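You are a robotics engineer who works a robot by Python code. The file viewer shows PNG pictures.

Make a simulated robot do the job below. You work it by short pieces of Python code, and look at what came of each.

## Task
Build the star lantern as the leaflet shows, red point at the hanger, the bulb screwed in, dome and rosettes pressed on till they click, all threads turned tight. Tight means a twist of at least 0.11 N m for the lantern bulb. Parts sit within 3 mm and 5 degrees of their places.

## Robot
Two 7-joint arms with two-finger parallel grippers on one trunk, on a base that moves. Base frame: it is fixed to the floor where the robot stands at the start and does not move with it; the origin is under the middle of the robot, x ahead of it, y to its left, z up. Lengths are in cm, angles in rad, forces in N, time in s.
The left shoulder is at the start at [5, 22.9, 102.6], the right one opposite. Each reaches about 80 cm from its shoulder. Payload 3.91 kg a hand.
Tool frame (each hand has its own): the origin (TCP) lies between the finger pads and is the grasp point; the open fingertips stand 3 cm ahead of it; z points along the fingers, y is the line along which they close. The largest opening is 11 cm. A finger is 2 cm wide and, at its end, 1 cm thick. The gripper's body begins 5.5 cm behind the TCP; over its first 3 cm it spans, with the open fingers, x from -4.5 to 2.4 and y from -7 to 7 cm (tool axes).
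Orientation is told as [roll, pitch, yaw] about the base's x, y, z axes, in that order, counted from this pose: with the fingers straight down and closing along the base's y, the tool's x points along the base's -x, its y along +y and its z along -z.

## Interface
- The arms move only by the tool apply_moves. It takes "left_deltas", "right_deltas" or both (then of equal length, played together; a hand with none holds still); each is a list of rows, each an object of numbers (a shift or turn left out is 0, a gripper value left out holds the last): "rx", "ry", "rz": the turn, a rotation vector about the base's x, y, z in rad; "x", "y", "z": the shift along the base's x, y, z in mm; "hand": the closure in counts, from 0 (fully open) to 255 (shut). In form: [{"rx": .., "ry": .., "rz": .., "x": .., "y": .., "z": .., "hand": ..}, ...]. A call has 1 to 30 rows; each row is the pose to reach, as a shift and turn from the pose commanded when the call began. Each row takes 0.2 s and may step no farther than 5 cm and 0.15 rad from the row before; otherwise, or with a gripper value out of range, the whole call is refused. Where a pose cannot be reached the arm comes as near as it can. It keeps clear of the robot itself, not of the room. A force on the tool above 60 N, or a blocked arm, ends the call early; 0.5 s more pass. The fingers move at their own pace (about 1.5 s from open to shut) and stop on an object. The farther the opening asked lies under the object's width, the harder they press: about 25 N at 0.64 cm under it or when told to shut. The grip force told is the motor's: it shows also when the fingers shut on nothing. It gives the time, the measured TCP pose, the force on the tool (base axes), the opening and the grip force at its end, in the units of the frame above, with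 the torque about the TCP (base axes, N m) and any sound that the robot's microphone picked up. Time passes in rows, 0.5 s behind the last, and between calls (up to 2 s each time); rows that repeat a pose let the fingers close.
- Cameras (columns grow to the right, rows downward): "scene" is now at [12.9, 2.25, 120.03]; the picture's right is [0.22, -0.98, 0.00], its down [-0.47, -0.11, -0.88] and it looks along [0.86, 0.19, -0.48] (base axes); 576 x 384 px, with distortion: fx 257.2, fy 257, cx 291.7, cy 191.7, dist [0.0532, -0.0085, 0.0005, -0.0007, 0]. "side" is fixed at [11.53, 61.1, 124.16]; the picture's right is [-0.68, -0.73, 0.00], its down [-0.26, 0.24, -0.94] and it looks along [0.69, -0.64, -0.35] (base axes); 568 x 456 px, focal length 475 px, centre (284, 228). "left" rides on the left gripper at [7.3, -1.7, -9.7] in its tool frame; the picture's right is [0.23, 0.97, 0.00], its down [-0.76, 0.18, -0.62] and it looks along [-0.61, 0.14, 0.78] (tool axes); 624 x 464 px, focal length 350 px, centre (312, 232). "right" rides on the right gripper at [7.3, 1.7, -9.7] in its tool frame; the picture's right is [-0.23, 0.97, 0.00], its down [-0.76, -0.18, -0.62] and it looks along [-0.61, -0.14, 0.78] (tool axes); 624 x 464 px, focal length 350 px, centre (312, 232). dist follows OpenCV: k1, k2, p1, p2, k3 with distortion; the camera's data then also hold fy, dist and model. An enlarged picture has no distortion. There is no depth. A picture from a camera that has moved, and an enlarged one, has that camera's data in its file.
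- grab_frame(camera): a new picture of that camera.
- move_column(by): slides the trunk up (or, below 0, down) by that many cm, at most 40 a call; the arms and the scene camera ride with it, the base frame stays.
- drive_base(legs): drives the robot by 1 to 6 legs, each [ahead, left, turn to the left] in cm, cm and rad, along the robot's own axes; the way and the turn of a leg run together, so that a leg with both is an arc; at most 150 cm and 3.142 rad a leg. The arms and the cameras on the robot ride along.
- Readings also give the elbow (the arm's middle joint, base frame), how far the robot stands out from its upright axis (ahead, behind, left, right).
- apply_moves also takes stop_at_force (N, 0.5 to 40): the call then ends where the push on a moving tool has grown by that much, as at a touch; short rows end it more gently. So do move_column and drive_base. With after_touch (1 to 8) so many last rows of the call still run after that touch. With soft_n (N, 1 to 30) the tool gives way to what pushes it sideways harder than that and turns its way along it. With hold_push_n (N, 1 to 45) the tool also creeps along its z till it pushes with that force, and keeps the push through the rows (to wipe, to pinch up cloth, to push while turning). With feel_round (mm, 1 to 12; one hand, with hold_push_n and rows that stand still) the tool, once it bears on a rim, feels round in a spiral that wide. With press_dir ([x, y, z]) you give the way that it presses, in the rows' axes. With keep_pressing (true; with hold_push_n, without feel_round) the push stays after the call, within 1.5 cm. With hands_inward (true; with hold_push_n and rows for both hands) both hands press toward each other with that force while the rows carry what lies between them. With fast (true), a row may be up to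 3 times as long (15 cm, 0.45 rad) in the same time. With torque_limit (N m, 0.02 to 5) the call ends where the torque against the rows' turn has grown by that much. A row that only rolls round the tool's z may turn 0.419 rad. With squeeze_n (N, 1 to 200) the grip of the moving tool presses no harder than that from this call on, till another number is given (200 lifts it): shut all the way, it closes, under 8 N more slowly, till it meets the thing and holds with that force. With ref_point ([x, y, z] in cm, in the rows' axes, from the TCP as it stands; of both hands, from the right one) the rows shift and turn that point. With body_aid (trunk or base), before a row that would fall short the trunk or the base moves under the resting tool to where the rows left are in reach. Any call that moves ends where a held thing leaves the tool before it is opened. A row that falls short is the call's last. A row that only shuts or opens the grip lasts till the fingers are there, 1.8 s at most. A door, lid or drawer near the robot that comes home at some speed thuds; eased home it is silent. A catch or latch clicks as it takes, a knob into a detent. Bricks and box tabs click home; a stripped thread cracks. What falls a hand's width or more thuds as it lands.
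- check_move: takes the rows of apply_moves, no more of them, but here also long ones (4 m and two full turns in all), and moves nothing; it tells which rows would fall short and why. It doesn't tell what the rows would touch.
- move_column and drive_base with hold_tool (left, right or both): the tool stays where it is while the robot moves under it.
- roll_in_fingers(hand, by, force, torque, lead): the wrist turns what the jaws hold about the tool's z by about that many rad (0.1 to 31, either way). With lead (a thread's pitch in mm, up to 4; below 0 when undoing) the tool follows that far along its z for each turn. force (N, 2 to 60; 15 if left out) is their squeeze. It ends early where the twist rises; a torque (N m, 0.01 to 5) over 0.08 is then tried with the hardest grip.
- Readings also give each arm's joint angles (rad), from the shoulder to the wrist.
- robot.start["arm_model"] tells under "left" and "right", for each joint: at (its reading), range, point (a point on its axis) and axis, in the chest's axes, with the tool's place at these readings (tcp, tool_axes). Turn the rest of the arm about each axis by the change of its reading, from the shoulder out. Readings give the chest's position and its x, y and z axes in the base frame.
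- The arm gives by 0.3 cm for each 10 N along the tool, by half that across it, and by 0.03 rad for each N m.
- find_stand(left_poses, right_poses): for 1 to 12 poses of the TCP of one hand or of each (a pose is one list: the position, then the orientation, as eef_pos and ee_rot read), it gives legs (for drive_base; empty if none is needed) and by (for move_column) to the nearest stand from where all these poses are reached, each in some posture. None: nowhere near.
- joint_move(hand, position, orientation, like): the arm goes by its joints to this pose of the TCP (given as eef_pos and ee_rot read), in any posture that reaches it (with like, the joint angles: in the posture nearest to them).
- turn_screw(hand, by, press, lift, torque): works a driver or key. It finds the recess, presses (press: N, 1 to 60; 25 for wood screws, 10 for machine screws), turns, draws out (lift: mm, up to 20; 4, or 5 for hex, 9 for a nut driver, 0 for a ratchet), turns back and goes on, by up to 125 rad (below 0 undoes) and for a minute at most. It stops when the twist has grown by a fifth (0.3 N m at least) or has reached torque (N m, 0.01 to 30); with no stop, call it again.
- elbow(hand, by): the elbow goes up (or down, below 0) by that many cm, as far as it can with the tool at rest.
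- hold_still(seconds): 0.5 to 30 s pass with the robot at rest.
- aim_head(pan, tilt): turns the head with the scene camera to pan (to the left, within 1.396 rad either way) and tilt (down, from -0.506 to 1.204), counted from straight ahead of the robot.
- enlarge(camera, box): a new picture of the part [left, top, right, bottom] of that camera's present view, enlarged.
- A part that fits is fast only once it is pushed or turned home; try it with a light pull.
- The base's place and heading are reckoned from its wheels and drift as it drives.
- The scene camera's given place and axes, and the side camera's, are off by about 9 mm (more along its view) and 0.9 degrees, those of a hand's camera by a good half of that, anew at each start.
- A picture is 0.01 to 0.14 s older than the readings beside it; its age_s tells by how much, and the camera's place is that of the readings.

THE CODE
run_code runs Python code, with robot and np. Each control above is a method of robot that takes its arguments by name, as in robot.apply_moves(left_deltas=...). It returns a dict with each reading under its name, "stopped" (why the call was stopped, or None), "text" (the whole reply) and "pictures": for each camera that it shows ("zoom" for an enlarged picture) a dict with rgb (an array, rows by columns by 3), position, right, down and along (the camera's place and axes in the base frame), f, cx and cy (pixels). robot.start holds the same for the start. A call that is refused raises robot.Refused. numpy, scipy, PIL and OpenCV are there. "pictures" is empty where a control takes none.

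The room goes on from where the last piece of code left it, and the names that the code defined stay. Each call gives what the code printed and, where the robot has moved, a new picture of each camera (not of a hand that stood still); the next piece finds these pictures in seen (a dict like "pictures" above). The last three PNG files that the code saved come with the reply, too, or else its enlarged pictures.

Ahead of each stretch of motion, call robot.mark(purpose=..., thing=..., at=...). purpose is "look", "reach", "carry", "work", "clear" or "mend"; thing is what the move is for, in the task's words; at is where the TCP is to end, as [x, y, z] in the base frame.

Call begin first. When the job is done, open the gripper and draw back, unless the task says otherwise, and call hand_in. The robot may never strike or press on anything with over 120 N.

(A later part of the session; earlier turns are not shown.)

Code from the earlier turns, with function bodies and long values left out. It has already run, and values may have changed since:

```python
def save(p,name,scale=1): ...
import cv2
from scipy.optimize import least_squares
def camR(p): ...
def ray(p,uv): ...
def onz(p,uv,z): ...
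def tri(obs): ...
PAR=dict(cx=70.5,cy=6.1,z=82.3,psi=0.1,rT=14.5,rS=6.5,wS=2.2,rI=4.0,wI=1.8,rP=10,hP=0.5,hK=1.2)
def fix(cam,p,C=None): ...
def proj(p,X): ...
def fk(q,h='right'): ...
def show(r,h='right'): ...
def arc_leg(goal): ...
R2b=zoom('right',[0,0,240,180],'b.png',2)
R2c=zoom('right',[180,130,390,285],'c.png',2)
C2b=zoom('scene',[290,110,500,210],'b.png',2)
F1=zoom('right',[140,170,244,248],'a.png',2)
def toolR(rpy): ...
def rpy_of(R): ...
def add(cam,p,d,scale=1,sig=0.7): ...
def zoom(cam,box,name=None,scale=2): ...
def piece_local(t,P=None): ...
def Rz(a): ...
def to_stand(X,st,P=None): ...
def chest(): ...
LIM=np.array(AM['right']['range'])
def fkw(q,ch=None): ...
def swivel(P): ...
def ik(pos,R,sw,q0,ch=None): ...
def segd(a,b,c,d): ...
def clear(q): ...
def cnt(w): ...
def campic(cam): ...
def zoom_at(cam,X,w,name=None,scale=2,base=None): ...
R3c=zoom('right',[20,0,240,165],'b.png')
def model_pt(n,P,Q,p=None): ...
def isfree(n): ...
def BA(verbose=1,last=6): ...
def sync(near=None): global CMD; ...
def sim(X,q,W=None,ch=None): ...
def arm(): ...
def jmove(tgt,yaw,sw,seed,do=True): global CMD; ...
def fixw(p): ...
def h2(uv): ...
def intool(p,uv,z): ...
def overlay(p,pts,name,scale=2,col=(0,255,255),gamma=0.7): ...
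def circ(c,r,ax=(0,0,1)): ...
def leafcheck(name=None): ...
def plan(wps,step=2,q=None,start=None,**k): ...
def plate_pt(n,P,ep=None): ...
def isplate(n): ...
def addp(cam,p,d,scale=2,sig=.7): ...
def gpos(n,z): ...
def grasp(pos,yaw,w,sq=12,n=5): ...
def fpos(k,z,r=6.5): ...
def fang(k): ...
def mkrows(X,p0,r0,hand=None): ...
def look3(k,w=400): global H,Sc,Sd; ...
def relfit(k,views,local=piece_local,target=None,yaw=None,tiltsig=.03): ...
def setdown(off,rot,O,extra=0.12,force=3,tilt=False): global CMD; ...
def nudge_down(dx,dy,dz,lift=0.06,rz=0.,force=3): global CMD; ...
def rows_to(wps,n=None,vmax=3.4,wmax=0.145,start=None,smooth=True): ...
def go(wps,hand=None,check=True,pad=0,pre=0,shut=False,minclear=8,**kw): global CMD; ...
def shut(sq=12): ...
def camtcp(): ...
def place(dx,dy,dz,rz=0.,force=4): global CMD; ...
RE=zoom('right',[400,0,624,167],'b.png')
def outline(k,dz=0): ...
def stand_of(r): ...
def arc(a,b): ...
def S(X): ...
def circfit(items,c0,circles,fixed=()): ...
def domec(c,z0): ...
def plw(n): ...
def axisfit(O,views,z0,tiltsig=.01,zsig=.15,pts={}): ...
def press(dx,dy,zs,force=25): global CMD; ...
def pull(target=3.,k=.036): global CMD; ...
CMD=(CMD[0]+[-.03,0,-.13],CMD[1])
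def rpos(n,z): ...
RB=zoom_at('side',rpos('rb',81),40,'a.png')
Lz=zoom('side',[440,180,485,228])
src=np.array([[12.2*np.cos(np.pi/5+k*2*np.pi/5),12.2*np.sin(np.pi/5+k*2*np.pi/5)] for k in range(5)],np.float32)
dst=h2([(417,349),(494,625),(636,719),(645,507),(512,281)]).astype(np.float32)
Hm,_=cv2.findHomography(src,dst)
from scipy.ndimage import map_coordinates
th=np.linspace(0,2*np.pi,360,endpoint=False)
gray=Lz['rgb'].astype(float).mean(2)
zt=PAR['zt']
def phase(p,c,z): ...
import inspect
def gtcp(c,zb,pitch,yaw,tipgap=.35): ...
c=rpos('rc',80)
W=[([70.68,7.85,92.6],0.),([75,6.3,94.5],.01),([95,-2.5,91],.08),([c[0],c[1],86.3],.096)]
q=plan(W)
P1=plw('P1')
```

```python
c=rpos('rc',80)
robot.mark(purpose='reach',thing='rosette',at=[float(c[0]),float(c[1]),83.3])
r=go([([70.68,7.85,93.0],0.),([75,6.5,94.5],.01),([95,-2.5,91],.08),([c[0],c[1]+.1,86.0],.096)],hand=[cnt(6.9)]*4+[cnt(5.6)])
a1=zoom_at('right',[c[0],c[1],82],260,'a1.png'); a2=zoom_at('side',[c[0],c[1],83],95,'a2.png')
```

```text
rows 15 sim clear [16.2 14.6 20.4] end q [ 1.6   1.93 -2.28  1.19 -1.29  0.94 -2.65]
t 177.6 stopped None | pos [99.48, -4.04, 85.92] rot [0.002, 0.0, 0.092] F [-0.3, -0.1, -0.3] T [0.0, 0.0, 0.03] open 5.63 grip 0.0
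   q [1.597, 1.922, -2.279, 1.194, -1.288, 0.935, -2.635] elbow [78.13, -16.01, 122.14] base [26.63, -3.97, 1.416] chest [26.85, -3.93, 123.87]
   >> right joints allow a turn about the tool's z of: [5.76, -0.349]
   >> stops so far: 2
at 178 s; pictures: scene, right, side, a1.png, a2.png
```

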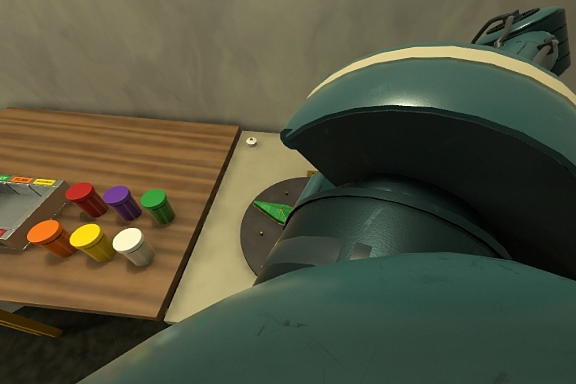

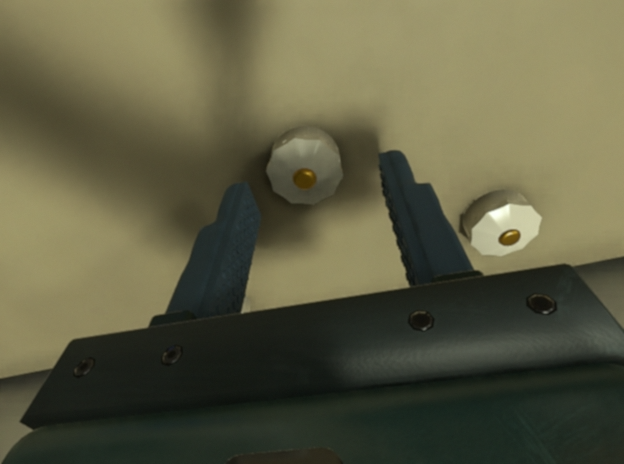

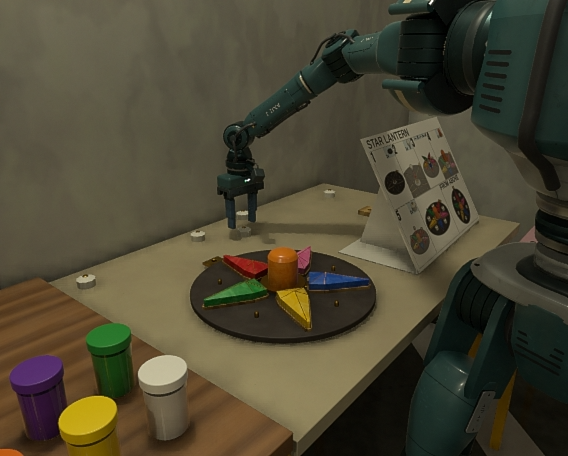

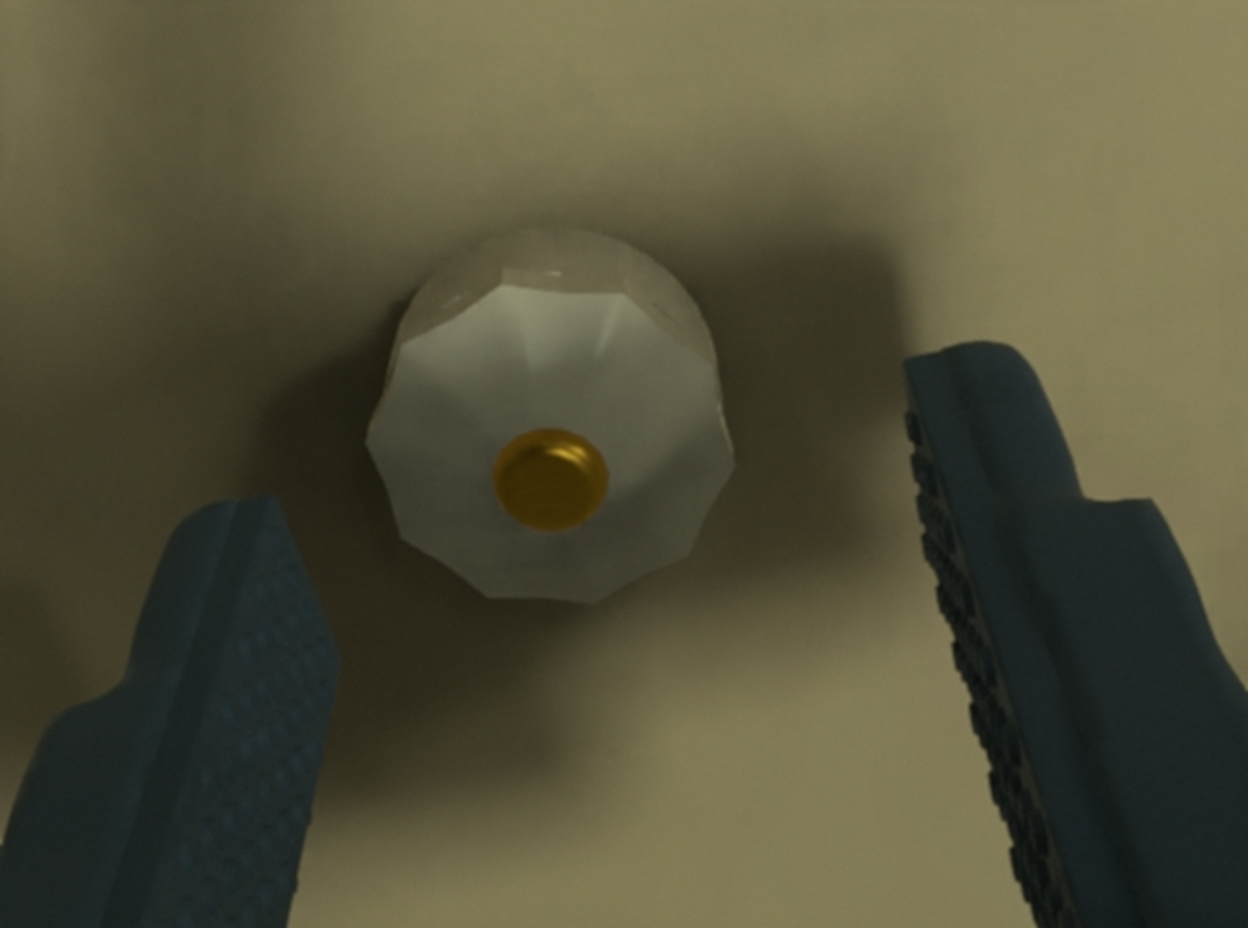

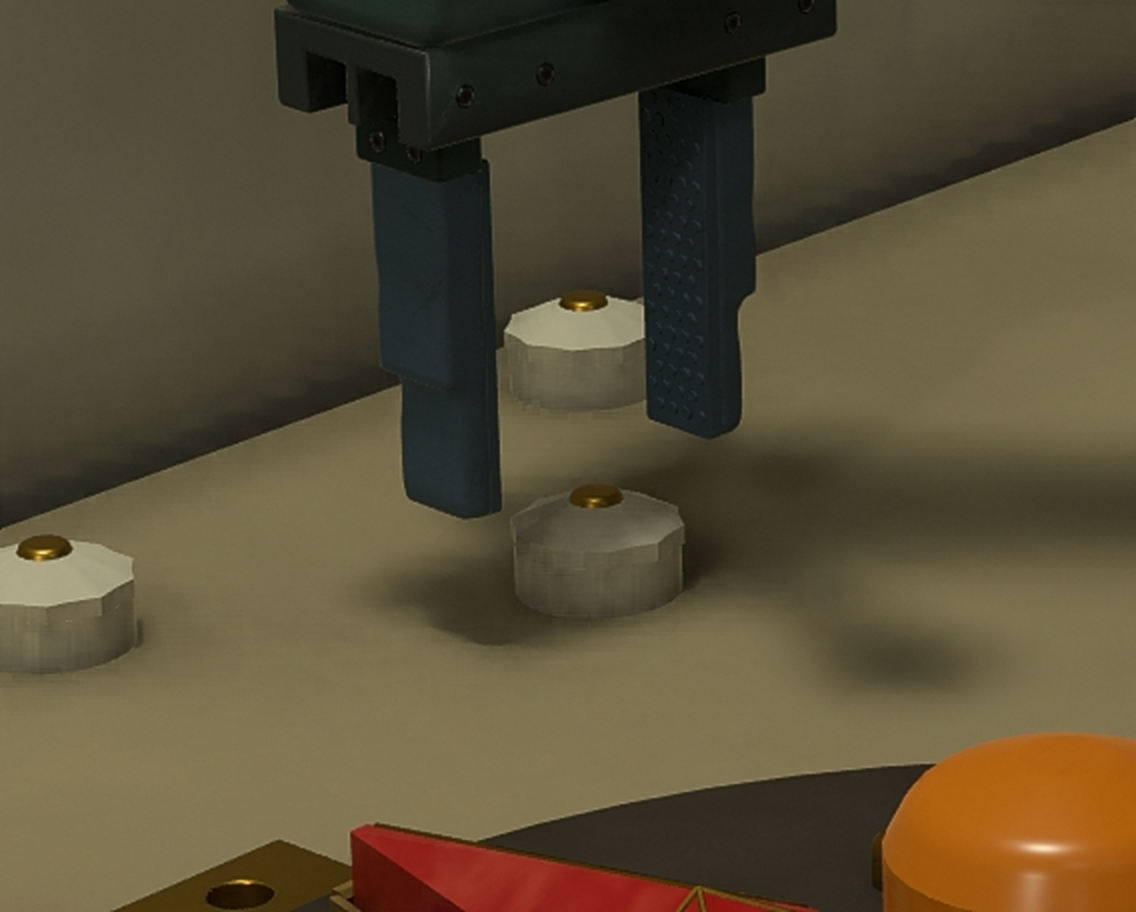

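```python
def decfit(p,pk,z=None,r=None):
    q=fixw(p)
    def at(z):
        X=np.array([onz(q,h2(uv),z) for uv in pk])[:,:2]
        s=least_squares(lambda x:np.linalg.norm(X-x[:2],axis=1)-x[2],np.r_[X.mean(0),1.88]);a=np.arctan2(*(X-s.x[:2]).T[::-1])
        return s.x,np.degrees(np.angle(np.exp(10j*a).mean()))/10%36,s.fun.std()
    if z is None:
        z0=q['position'][2]-12;x,_,_=at(z0);z=q['position'][2]-12*r/x[2]
    x,ph,e=at(z);print('decagon c',x[:2],'r %.3f z %.2f phase %.1f rms %.3f'%(x[2],z,ph,e));return np.r_[x[:2],z],ph
pk=[(502,285),(624,293),(716,366),(734,461),(691,555),(594,603),(487,597),(402,537),(366,440),(400,345)]
decfit(a1,pk,z=81.4);decfit(a1,pk,r=1.88)
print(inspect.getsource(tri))
print('button',onz(fixw(a1),h2((551,480)),81.95),onz(fixw(a2),h2((596,497)),81.95))
print('tri',tri([(fixw(a1),h2((551,480))),(fixw(a2),h2((596,497)))]))
print('tcp',camtcp())
for uv in[(274,496),(340,658),(904,361)]: print(intool(a1,h2(uv),3.0))
for uv in[(648,417),(708,437),(500,511)]: print(onz(fixw(a2),h2(uv),82.92))
```

```text
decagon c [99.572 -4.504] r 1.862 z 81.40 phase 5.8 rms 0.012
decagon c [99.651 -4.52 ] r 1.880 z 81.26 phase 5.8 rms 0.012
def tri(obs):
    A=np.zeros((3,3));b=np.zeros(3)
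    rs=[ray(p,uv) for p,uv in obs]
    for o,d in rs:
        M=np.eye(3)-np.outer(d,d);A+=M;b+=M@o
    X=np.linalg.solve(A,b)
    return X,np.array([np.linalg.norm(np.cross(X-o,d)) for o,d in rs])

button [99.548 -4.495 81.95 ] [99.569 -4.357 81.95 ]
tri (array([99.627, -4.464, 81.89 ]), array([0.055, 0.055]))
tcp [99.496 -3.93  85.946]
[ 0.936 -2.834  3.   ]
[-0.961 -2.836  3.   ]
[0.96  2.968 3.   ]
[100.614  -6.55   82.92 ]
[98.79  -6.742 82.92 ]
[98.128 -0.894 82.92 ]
at 178 s; pictures: none, as the robot has not moved
```

```python
p0=CMD[0].copy()
r=go([(p0+[.08,-.45,-1.2],.1),(p0+[.1,-.52,-2.68],.1)],hand=cnt(5.6),n=4,shut=True,squeeze_n=200)
print(camtcp())
a1=zoom_at('right',[c[0],c[1],81.5],260,'a1.png'); a2=zoom_at('side',[c[0],c[1],82],95,'a2.png')
```

```text
rows 4 sim clear [15.6 15.4 29.2] end q [ 1.7   1.88 -2.48  1.11 -1.19  0.86 -2.72]
t 179.7 stopped None | pos [99.71, -4.64, 83.23] rot [0.001, -0.002, 0.101] F [0.2, 0.4, 0.1] T [-0.03, -0.02, 0.03] open 3.57 grip 25.1
   q [1.688, 1.869, -2.477, 1.11, -1.182, 0.855, -2.716] elbow [78.65, -14.88, 121.34] base [26.63, -3.97, 1.416] chest [26.86, -3.92, 123.87]
   >> right joints allow a turn about the tool's z of: [5.934, -0.349]
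   >> stops so far: 2
[99.663 -4.601 83.316]
at 180 s; pictures: scene, right, side, a1.png, a2.png
```

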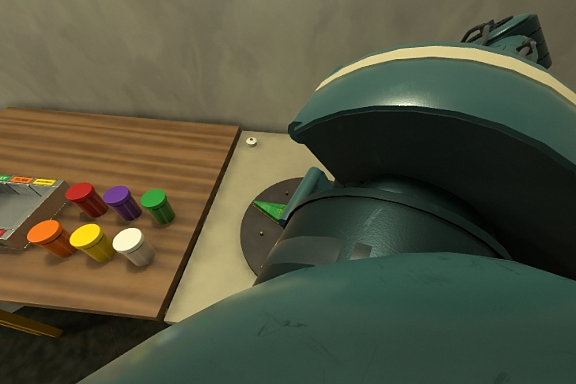

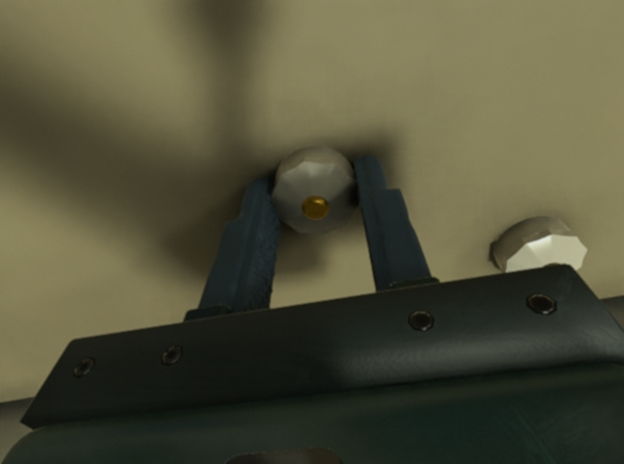

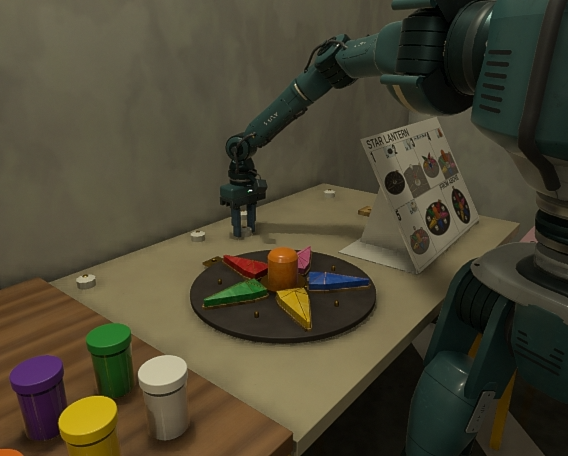

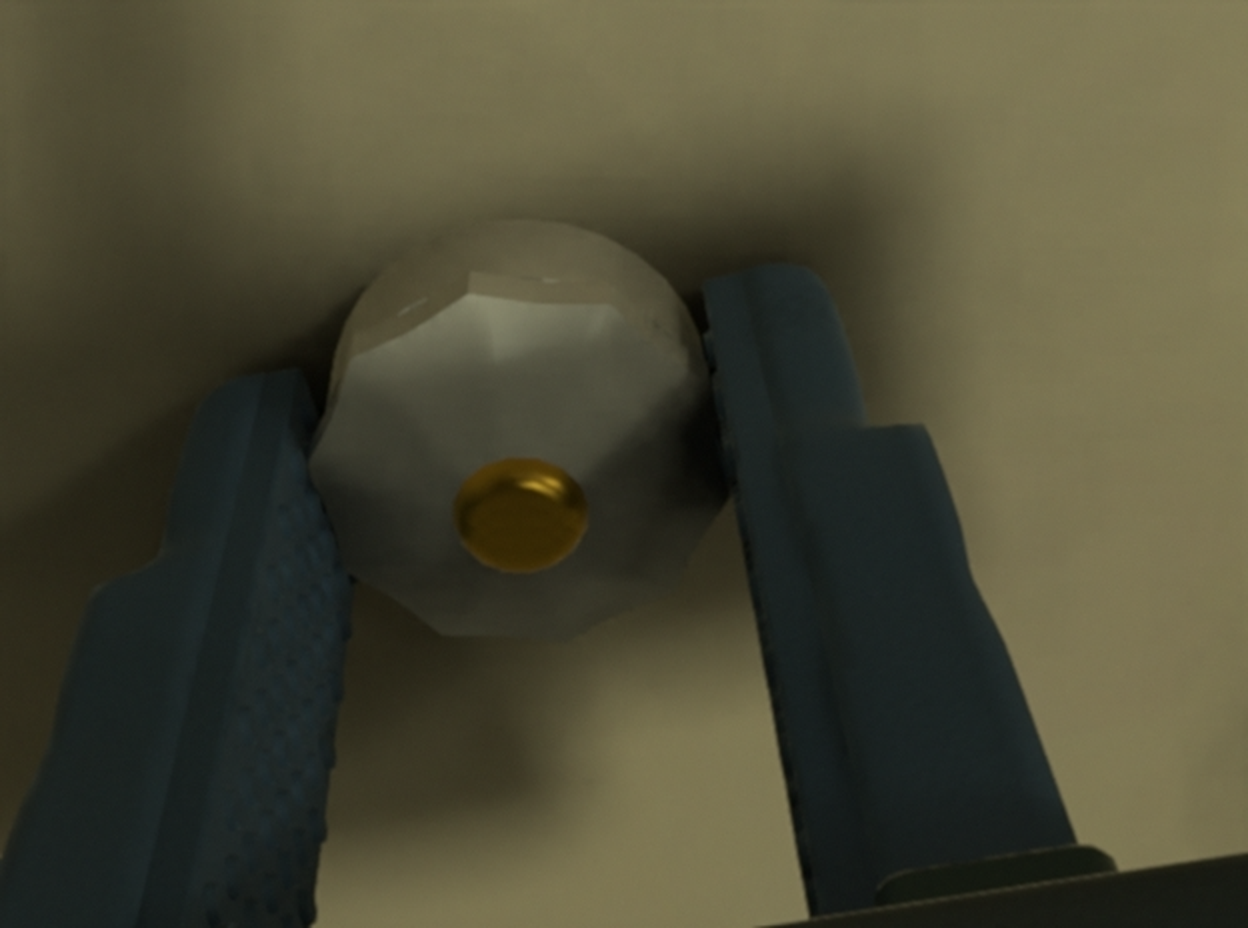

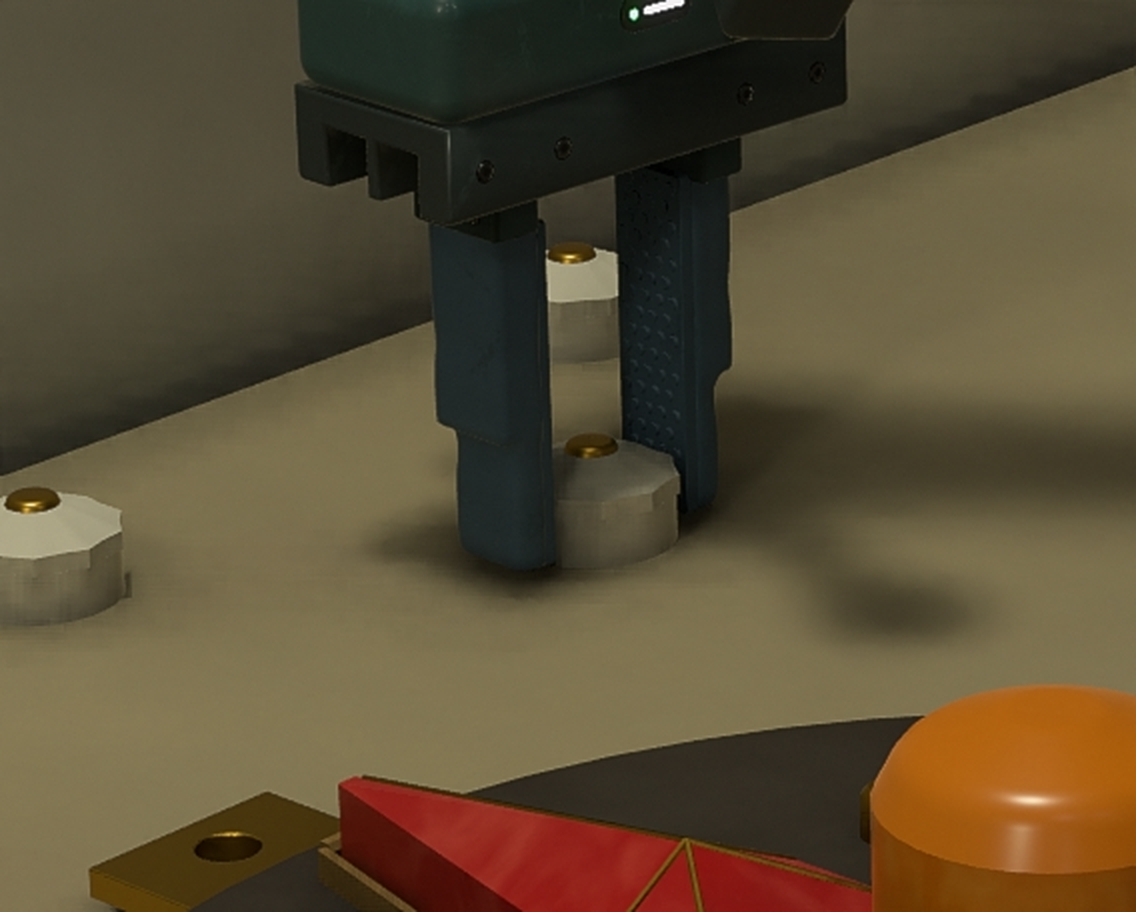

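```python
hb=camtcp()[2]-79.95
print('button in tool',intool(a1,h2((521,515)),hb-1.95))
P=plw('P1');b_side=zoom_at('side',P+[0,0,1],130);b_sc=zoom_at('scene',P,96)
robot.mark(purpose='carry',thing='rosette',at=[float(P[0]),float(P[1]),84.75])
p0=CMD[0].copy()
r=go([(p0+[-.3,.3,3.5],.1),([90,8,90.3],.12),([76,18,90.5],.15),([P[0]+1.5,P[1],89.8],.164),([P[0],P[1],88.2],.164),([P[0],P[1],86.7],.164)])
a1=zoom('right',[0,0,624,464],'a1.png'); a2=zoom_at('side',P+[0,0,1],130,'a2.png');a3=zoom_at('scene',P,96,'a3.png')
print(camtcp(),P)
```

```text
button in tool [ 0.073 -0.029  1.416]
rows 18 sim clear [16.2 15.9 27.7] end q [ 1.33  1.42 -2.03  2.19 -2.05  1.05 -0.98]
t 183.7 stopped None | pos [65.16, 18.73, 86.88] rot [0.001, -0.003, 0.167] F [-0.1, -0.3, -0.2] T [0.01, 0.01, 0.0] open 3.57 grip 25.2
   q [1.356, 1.421, -2.046, 2.19, -2.046, 1.051, -0.984] elbow [81.27, -1.17, 121.83] base [26.63, -3.97, 1.416] chest [27.06, -4.01, 123.81]
   >> right joints allow a turn about the tool's z of: [4.014, -1.92]
   >> stops so far: 2
[65.096 18.724 86.915] [65.015 18.735 82.258]
at 184 s; pictures: scene, right, side, a1.png, a2.png, a3.png
```

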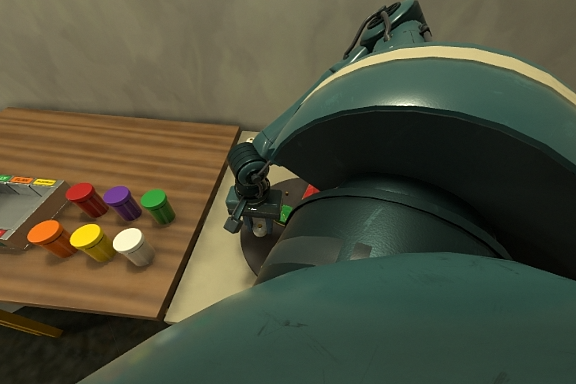

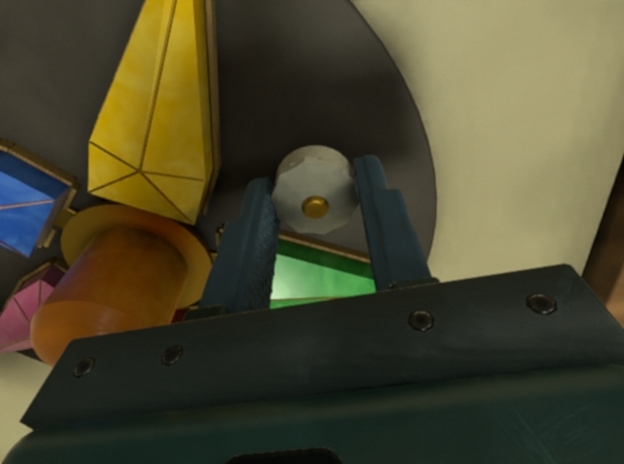

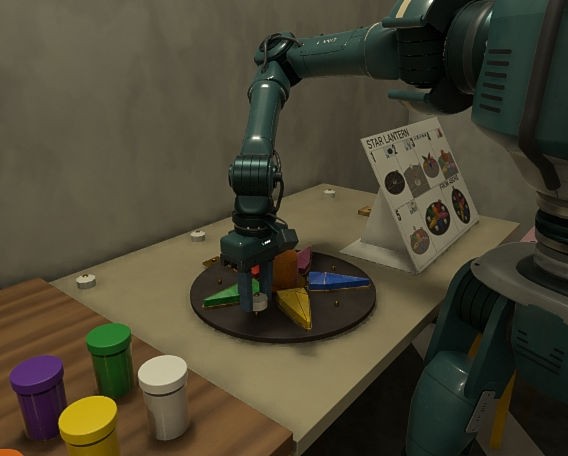

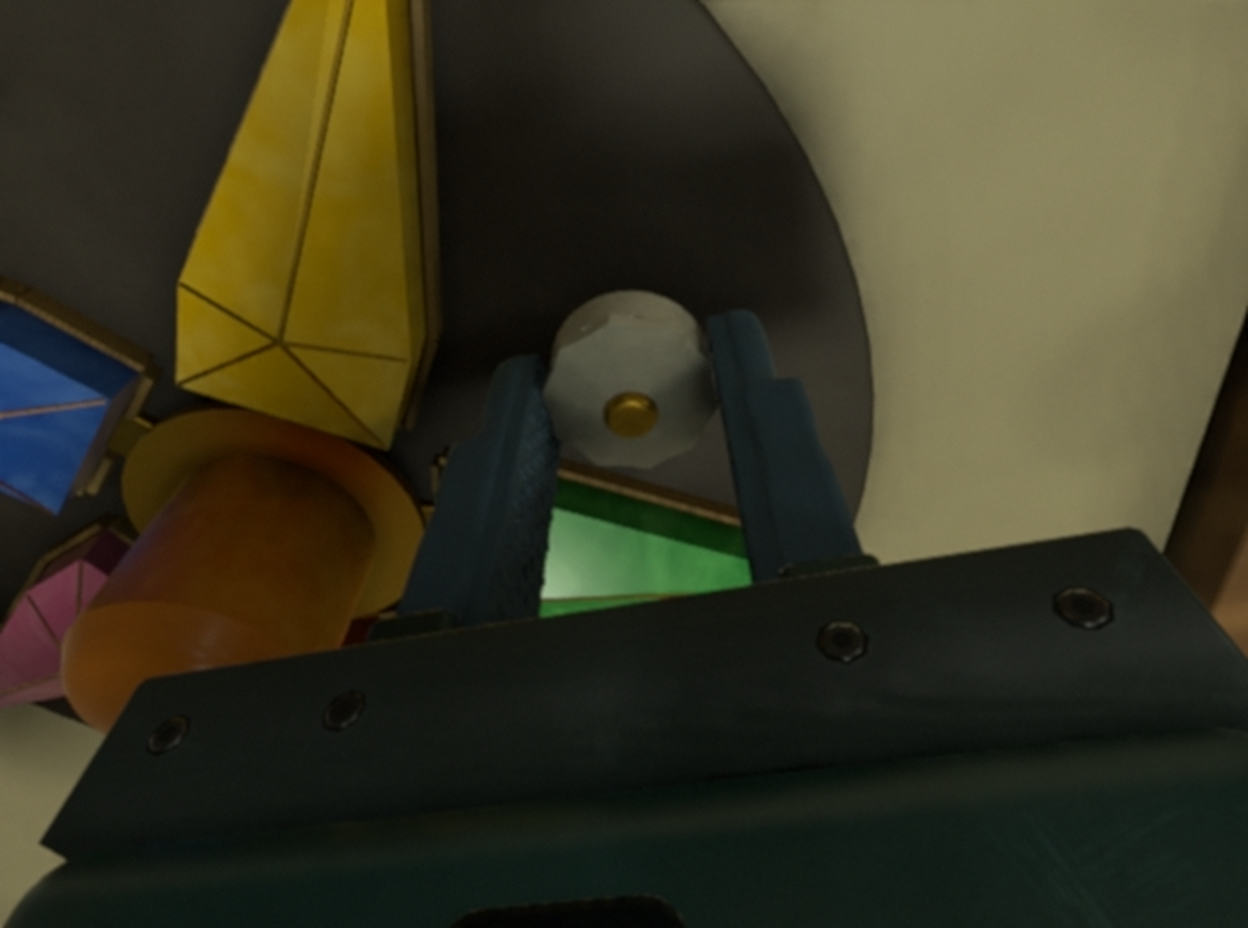

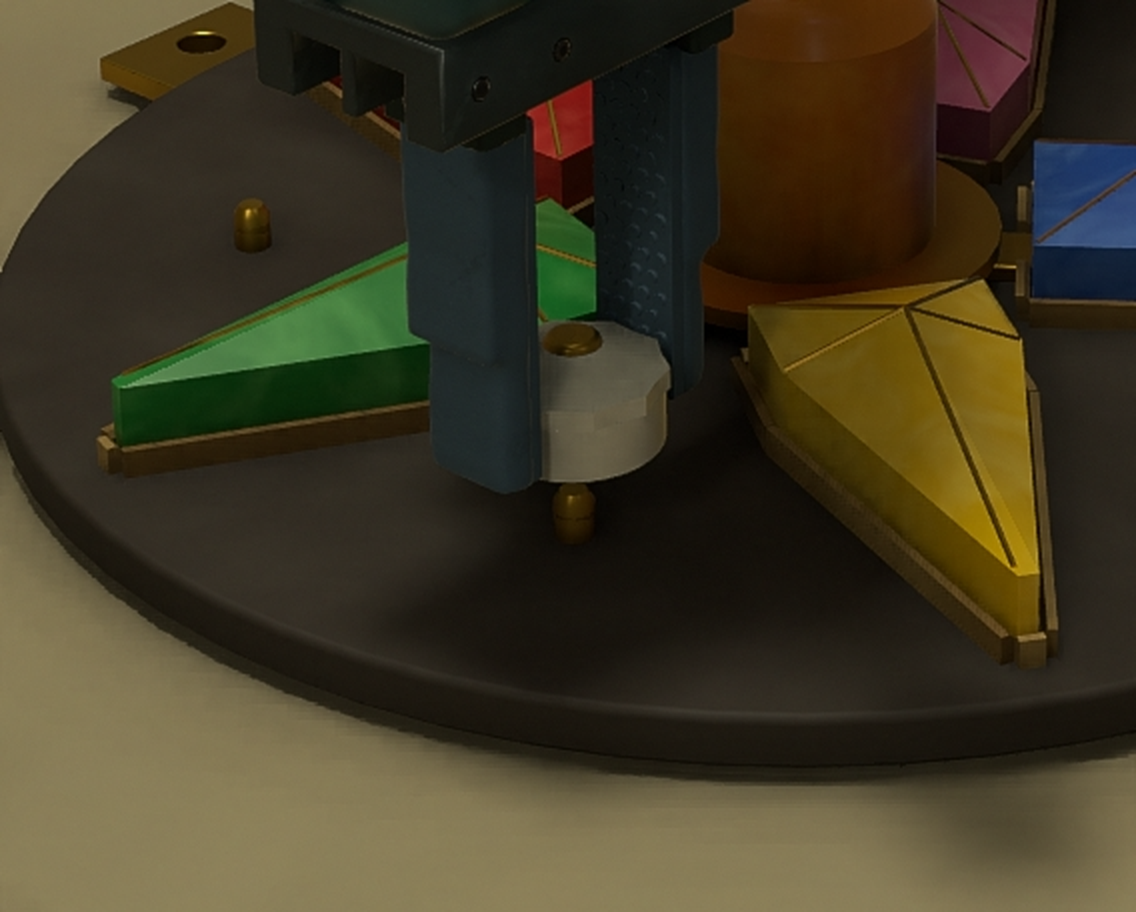

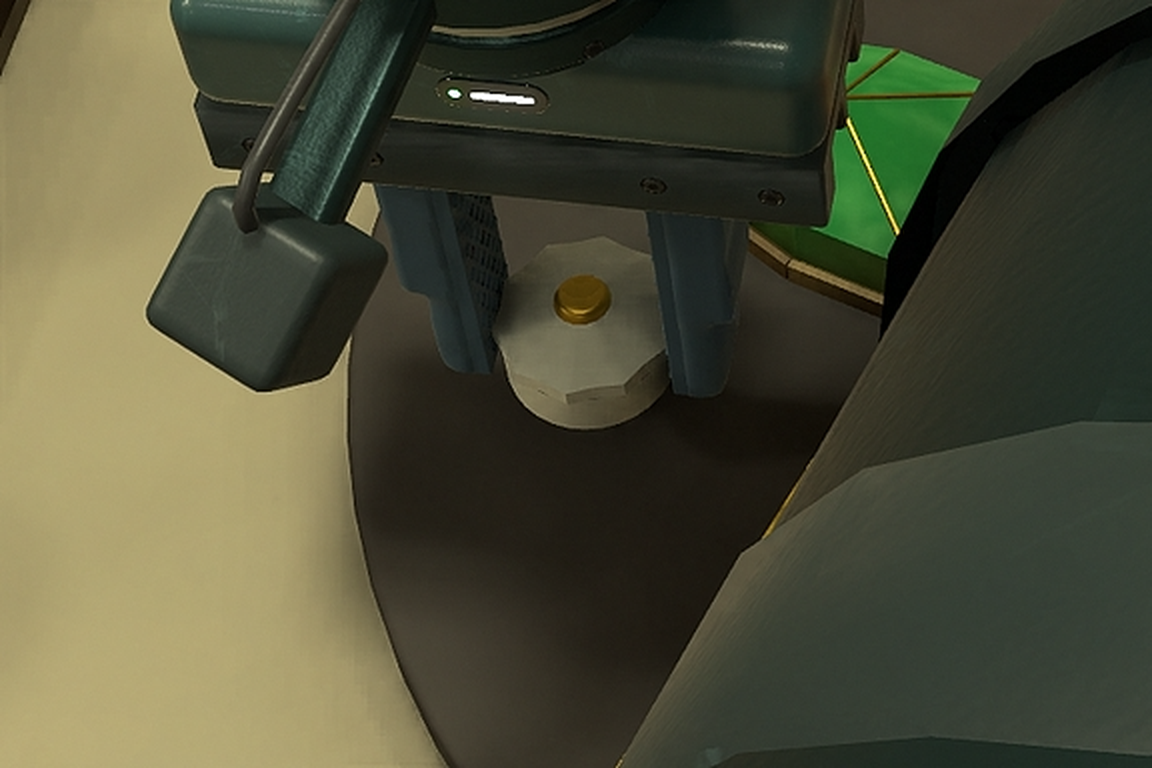

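```python
names=['P%d'%k for k in range(5)]+[a+str(k) for a in('T','SL','SR','IL','IR','A') for k in range(5)]
def marks(p,name,extra=[]):
    q=fixw(p);H,W=p['rgb'].shape[:2];out={}
    for n in names:
        X=plw(n)
        if (X-q['position'])@q['along']<=0: continue
        uv=proj(q,X)
        if 0<uv[0]<W and 0<uv[1]<H: out[n]=tuple(((uv+.5)*2-.5).round().astype(int).tolist())
    print(p['cam'],out);overlay(p,[plw(n) for n in out]+extra,name)
marks(a1,'o1.png');marks(b_sc,'o2.png');marks(a2,'o3.png')
B,e=tri([(fixw(a1),h2((630,414.5))),(fixw(a2),h2((572,341))),(fixw(a3),h2((582,299)))]);print(B,e,B-P)
```

```text
right {'P0': (600, 685), 'P1': (636, 340), 'P4': (253, 732), 'T0': (482, 782), 'T1': (824, 552), 'SL0': (469, 660), 'SL1': (550, 466), 'SL2': (202, 254), 'SL4': (197, 649), 'SR0': (332, 679), 'SR1': (548, 594), 'SR2': (439, 337), 'SR3': (25, 298), 'SR4': (51, 558), 'IL0': (436, 607), 'IL1': (442, 459), 'IL2': (198, 361), 'IL3': (95, 492), 'IL4': (254, 621), 'IR0': (291, 629), 'IR1': (455, 588), 'IR2': (412, 429), 'IR3': (156, 371), 'IR4': (110, 522), 'A0': (384, 735), 'A1': (548, 598), 'A2': (286, 342), 'A4': (80, 671)}
scene {'P1': (601, 381), 'T1': (506, 34), 'SL1': (788, 263), 'SL2': (1021, 626), 'SR1': (901, 75), 'SR2': (823, 457), 'IL0': (1072, 101), 'IL1': (917, 314), 'IL2': (1124, 523), 'IR1': (1024, 122), 'IR2': (927, 363), 'A1': (833, 96), 'A2': (911, 484)}
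side {'P0': (253, 206), 'P1': (575, 490), 'T0': (281, 38), 'T1': (109, 444), 'T2': (1033, 638), 'SL0': (460, 179), 'SL1': (555, 385), 'SL2': (1034, 393), 'SL4': (819, 75), 'SR0': (622, 97), 'SR1': (429, 279), 'SR2': (772, 428), 'SR4': (1038, 111), 'IL0': (560, 217), 'IL1': (683, 345), 'IL2': (989, 323), 'IL3': (1026, 186), 'IL4': (772, 127), 'IR0': (720, 133), 'IR1': (554, 243), 'IR2': (737, 355), 'IR3': (1024, 301), 'IR4': (995, 165), 'A0': (534, 36), 'A1': (479, 226), 'A2': (908, 304)}
[64.96  18.702 85.537] [0.112 0.053 0.068] [-0.055 -0.032  3.278]
at 184 s; pictures: o1.png, o2.png, o3.png
```

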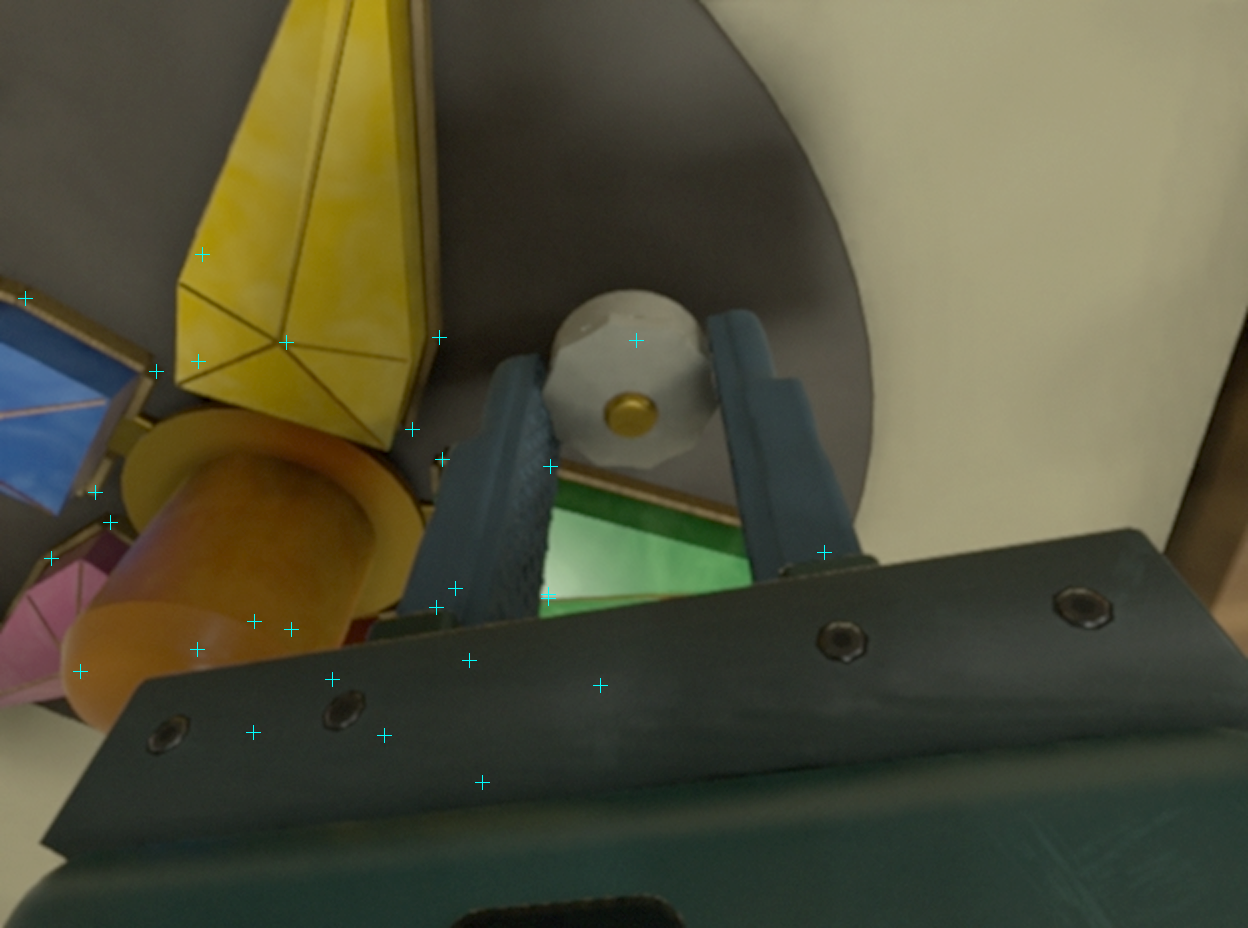

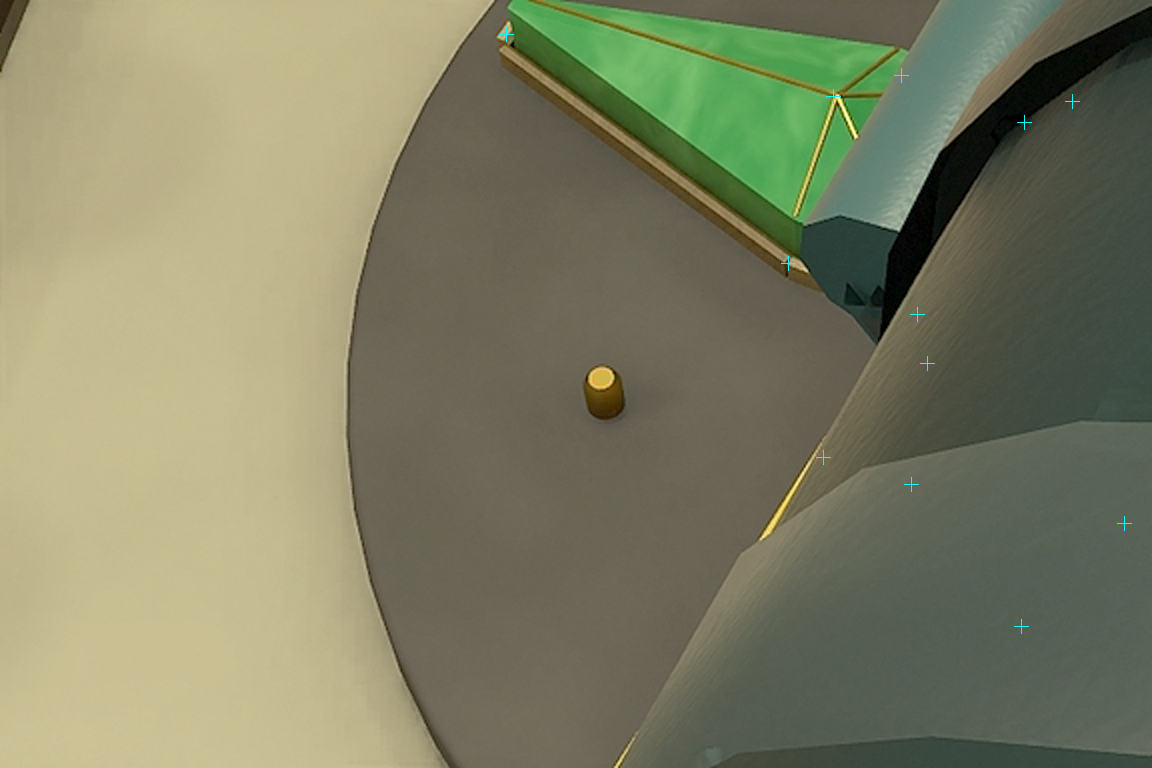

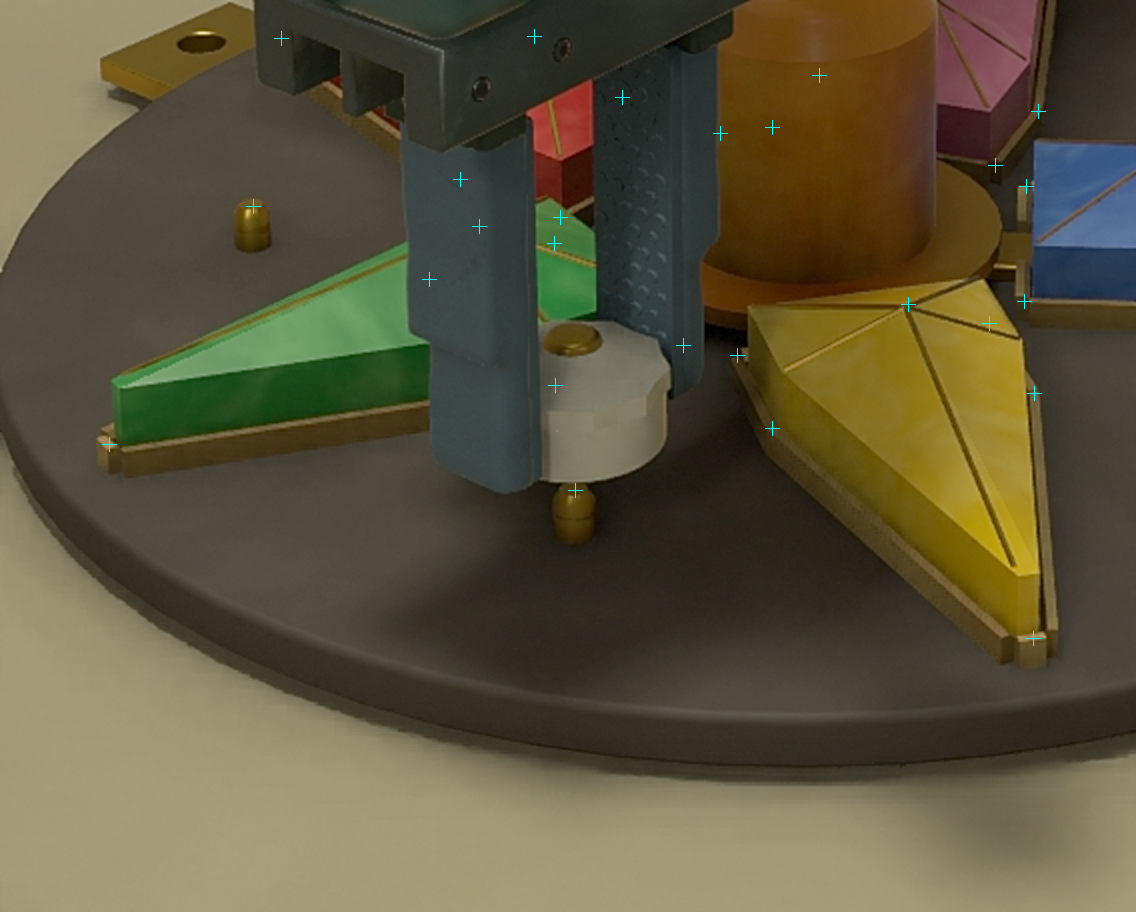

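```python
B,e=tri([(fixw(a2),h2((573,341))),(fixw(a3),h2((582,299)))]);print(B-P,e)
r=place(.08,.02,2.0,force=12)
print(camtcp())
a2=zoom_at('side',P+[0,0,1],95,'a2.png');a3=zoom_at('scene',P,96,'a3.png')
```

```text
[-0.069  0.028  3.3  ] [0.007 0.007]
t 185.6 stopped None | pos [65.26, 18.82, 84.89] rot [-0.001, -0.003, 0.166] F [1.0, -3.1, 0.0] T [-0.08, -0.03, -0.02] open 3.57 grip 25.2
   q [1.311, 1.377, -2.059, 2.14, -2.077, 0.998, -0.965] elbow [80.89, -0.2, 121.1] base [26.64, -3.97, 1.416] chest [27.07, -4.02, 123.8]
   >> right joints allow a turn about the tool's z of: [4.014, -2.094]
   >> stops so far: 2
moved [ 0.109  0.141 -2.072]
[65.205 18.865 84.844]
at 186 s; pictures: scene, right, side, a2.png, a3.png
```

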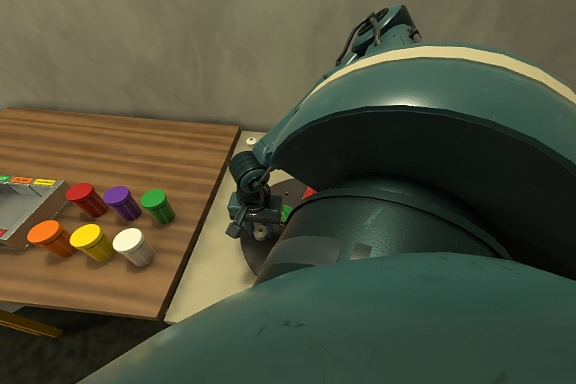

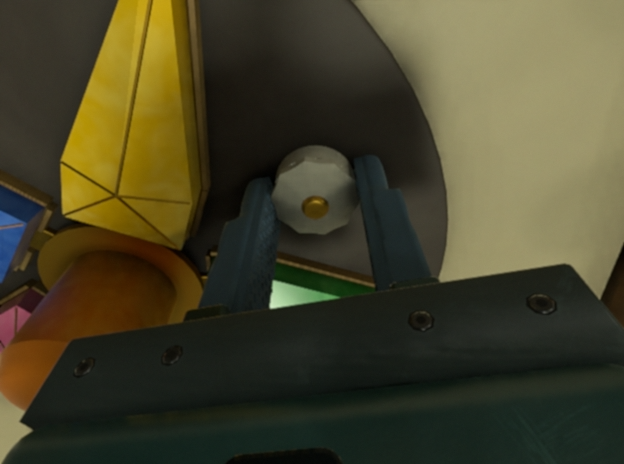

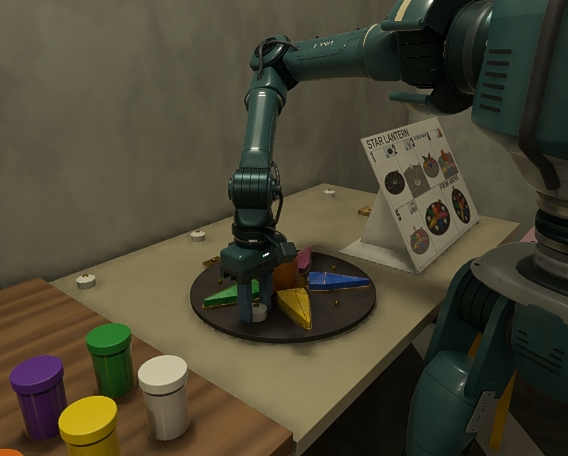

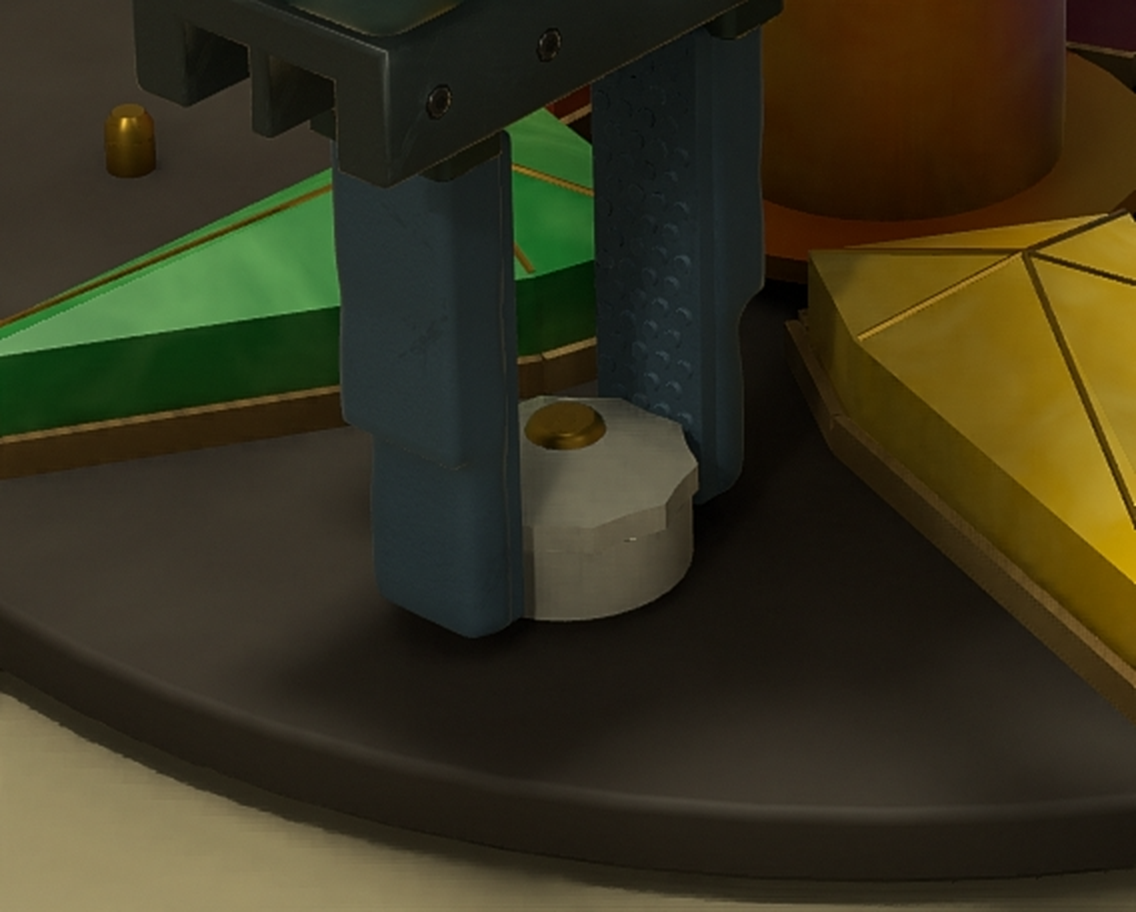

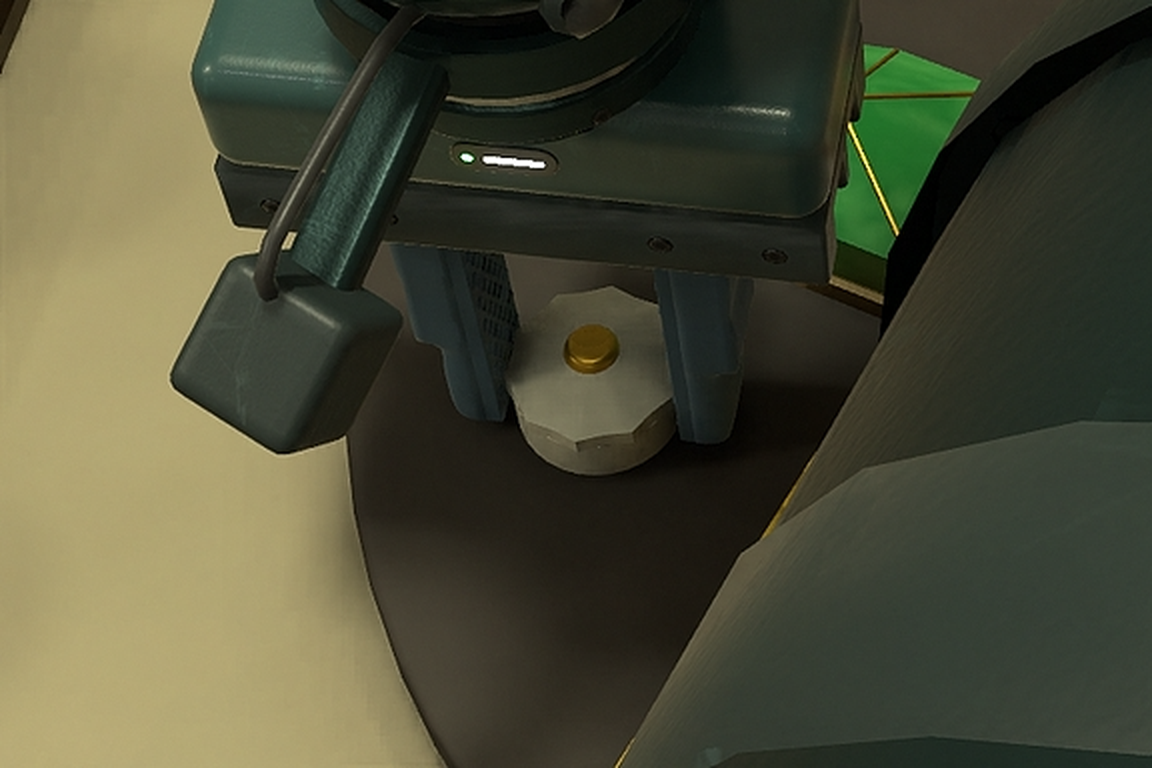

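```python
robot.mark(purpose='work',thing='rosette',at=[float(P[0]),float(P[1]),84.75])
r=press(.02,-.09,[.15,.3,.45,.55,.62])
print(camtcp())
```

```text
t 186.8 stopped None | pos [65.32, 18.66, 84.68] rot [0.002, -0.005, 0.167] F [3.0, -2.2, 11.1] T [-0.04, 0.03, 0.01] open 3.57 grip 25.1
   q [1.304, 1.377, -2.059, 2.136, -2.084, 0.991, -0.962] elbow [80.89, -0.2, 121.1] base [26.64, -3.98, 1.414] chest [26.95, -4.09, 123.74]
   >> right joints allow a turn about the tool's z of: [4.014, -2.094]
   >> heard: snap
   >> stops so far: 2
moved [-0.028 -0.23  -0.182]
[65.177 18.635 84.661]
at 187 s; pictures: scene, side
```

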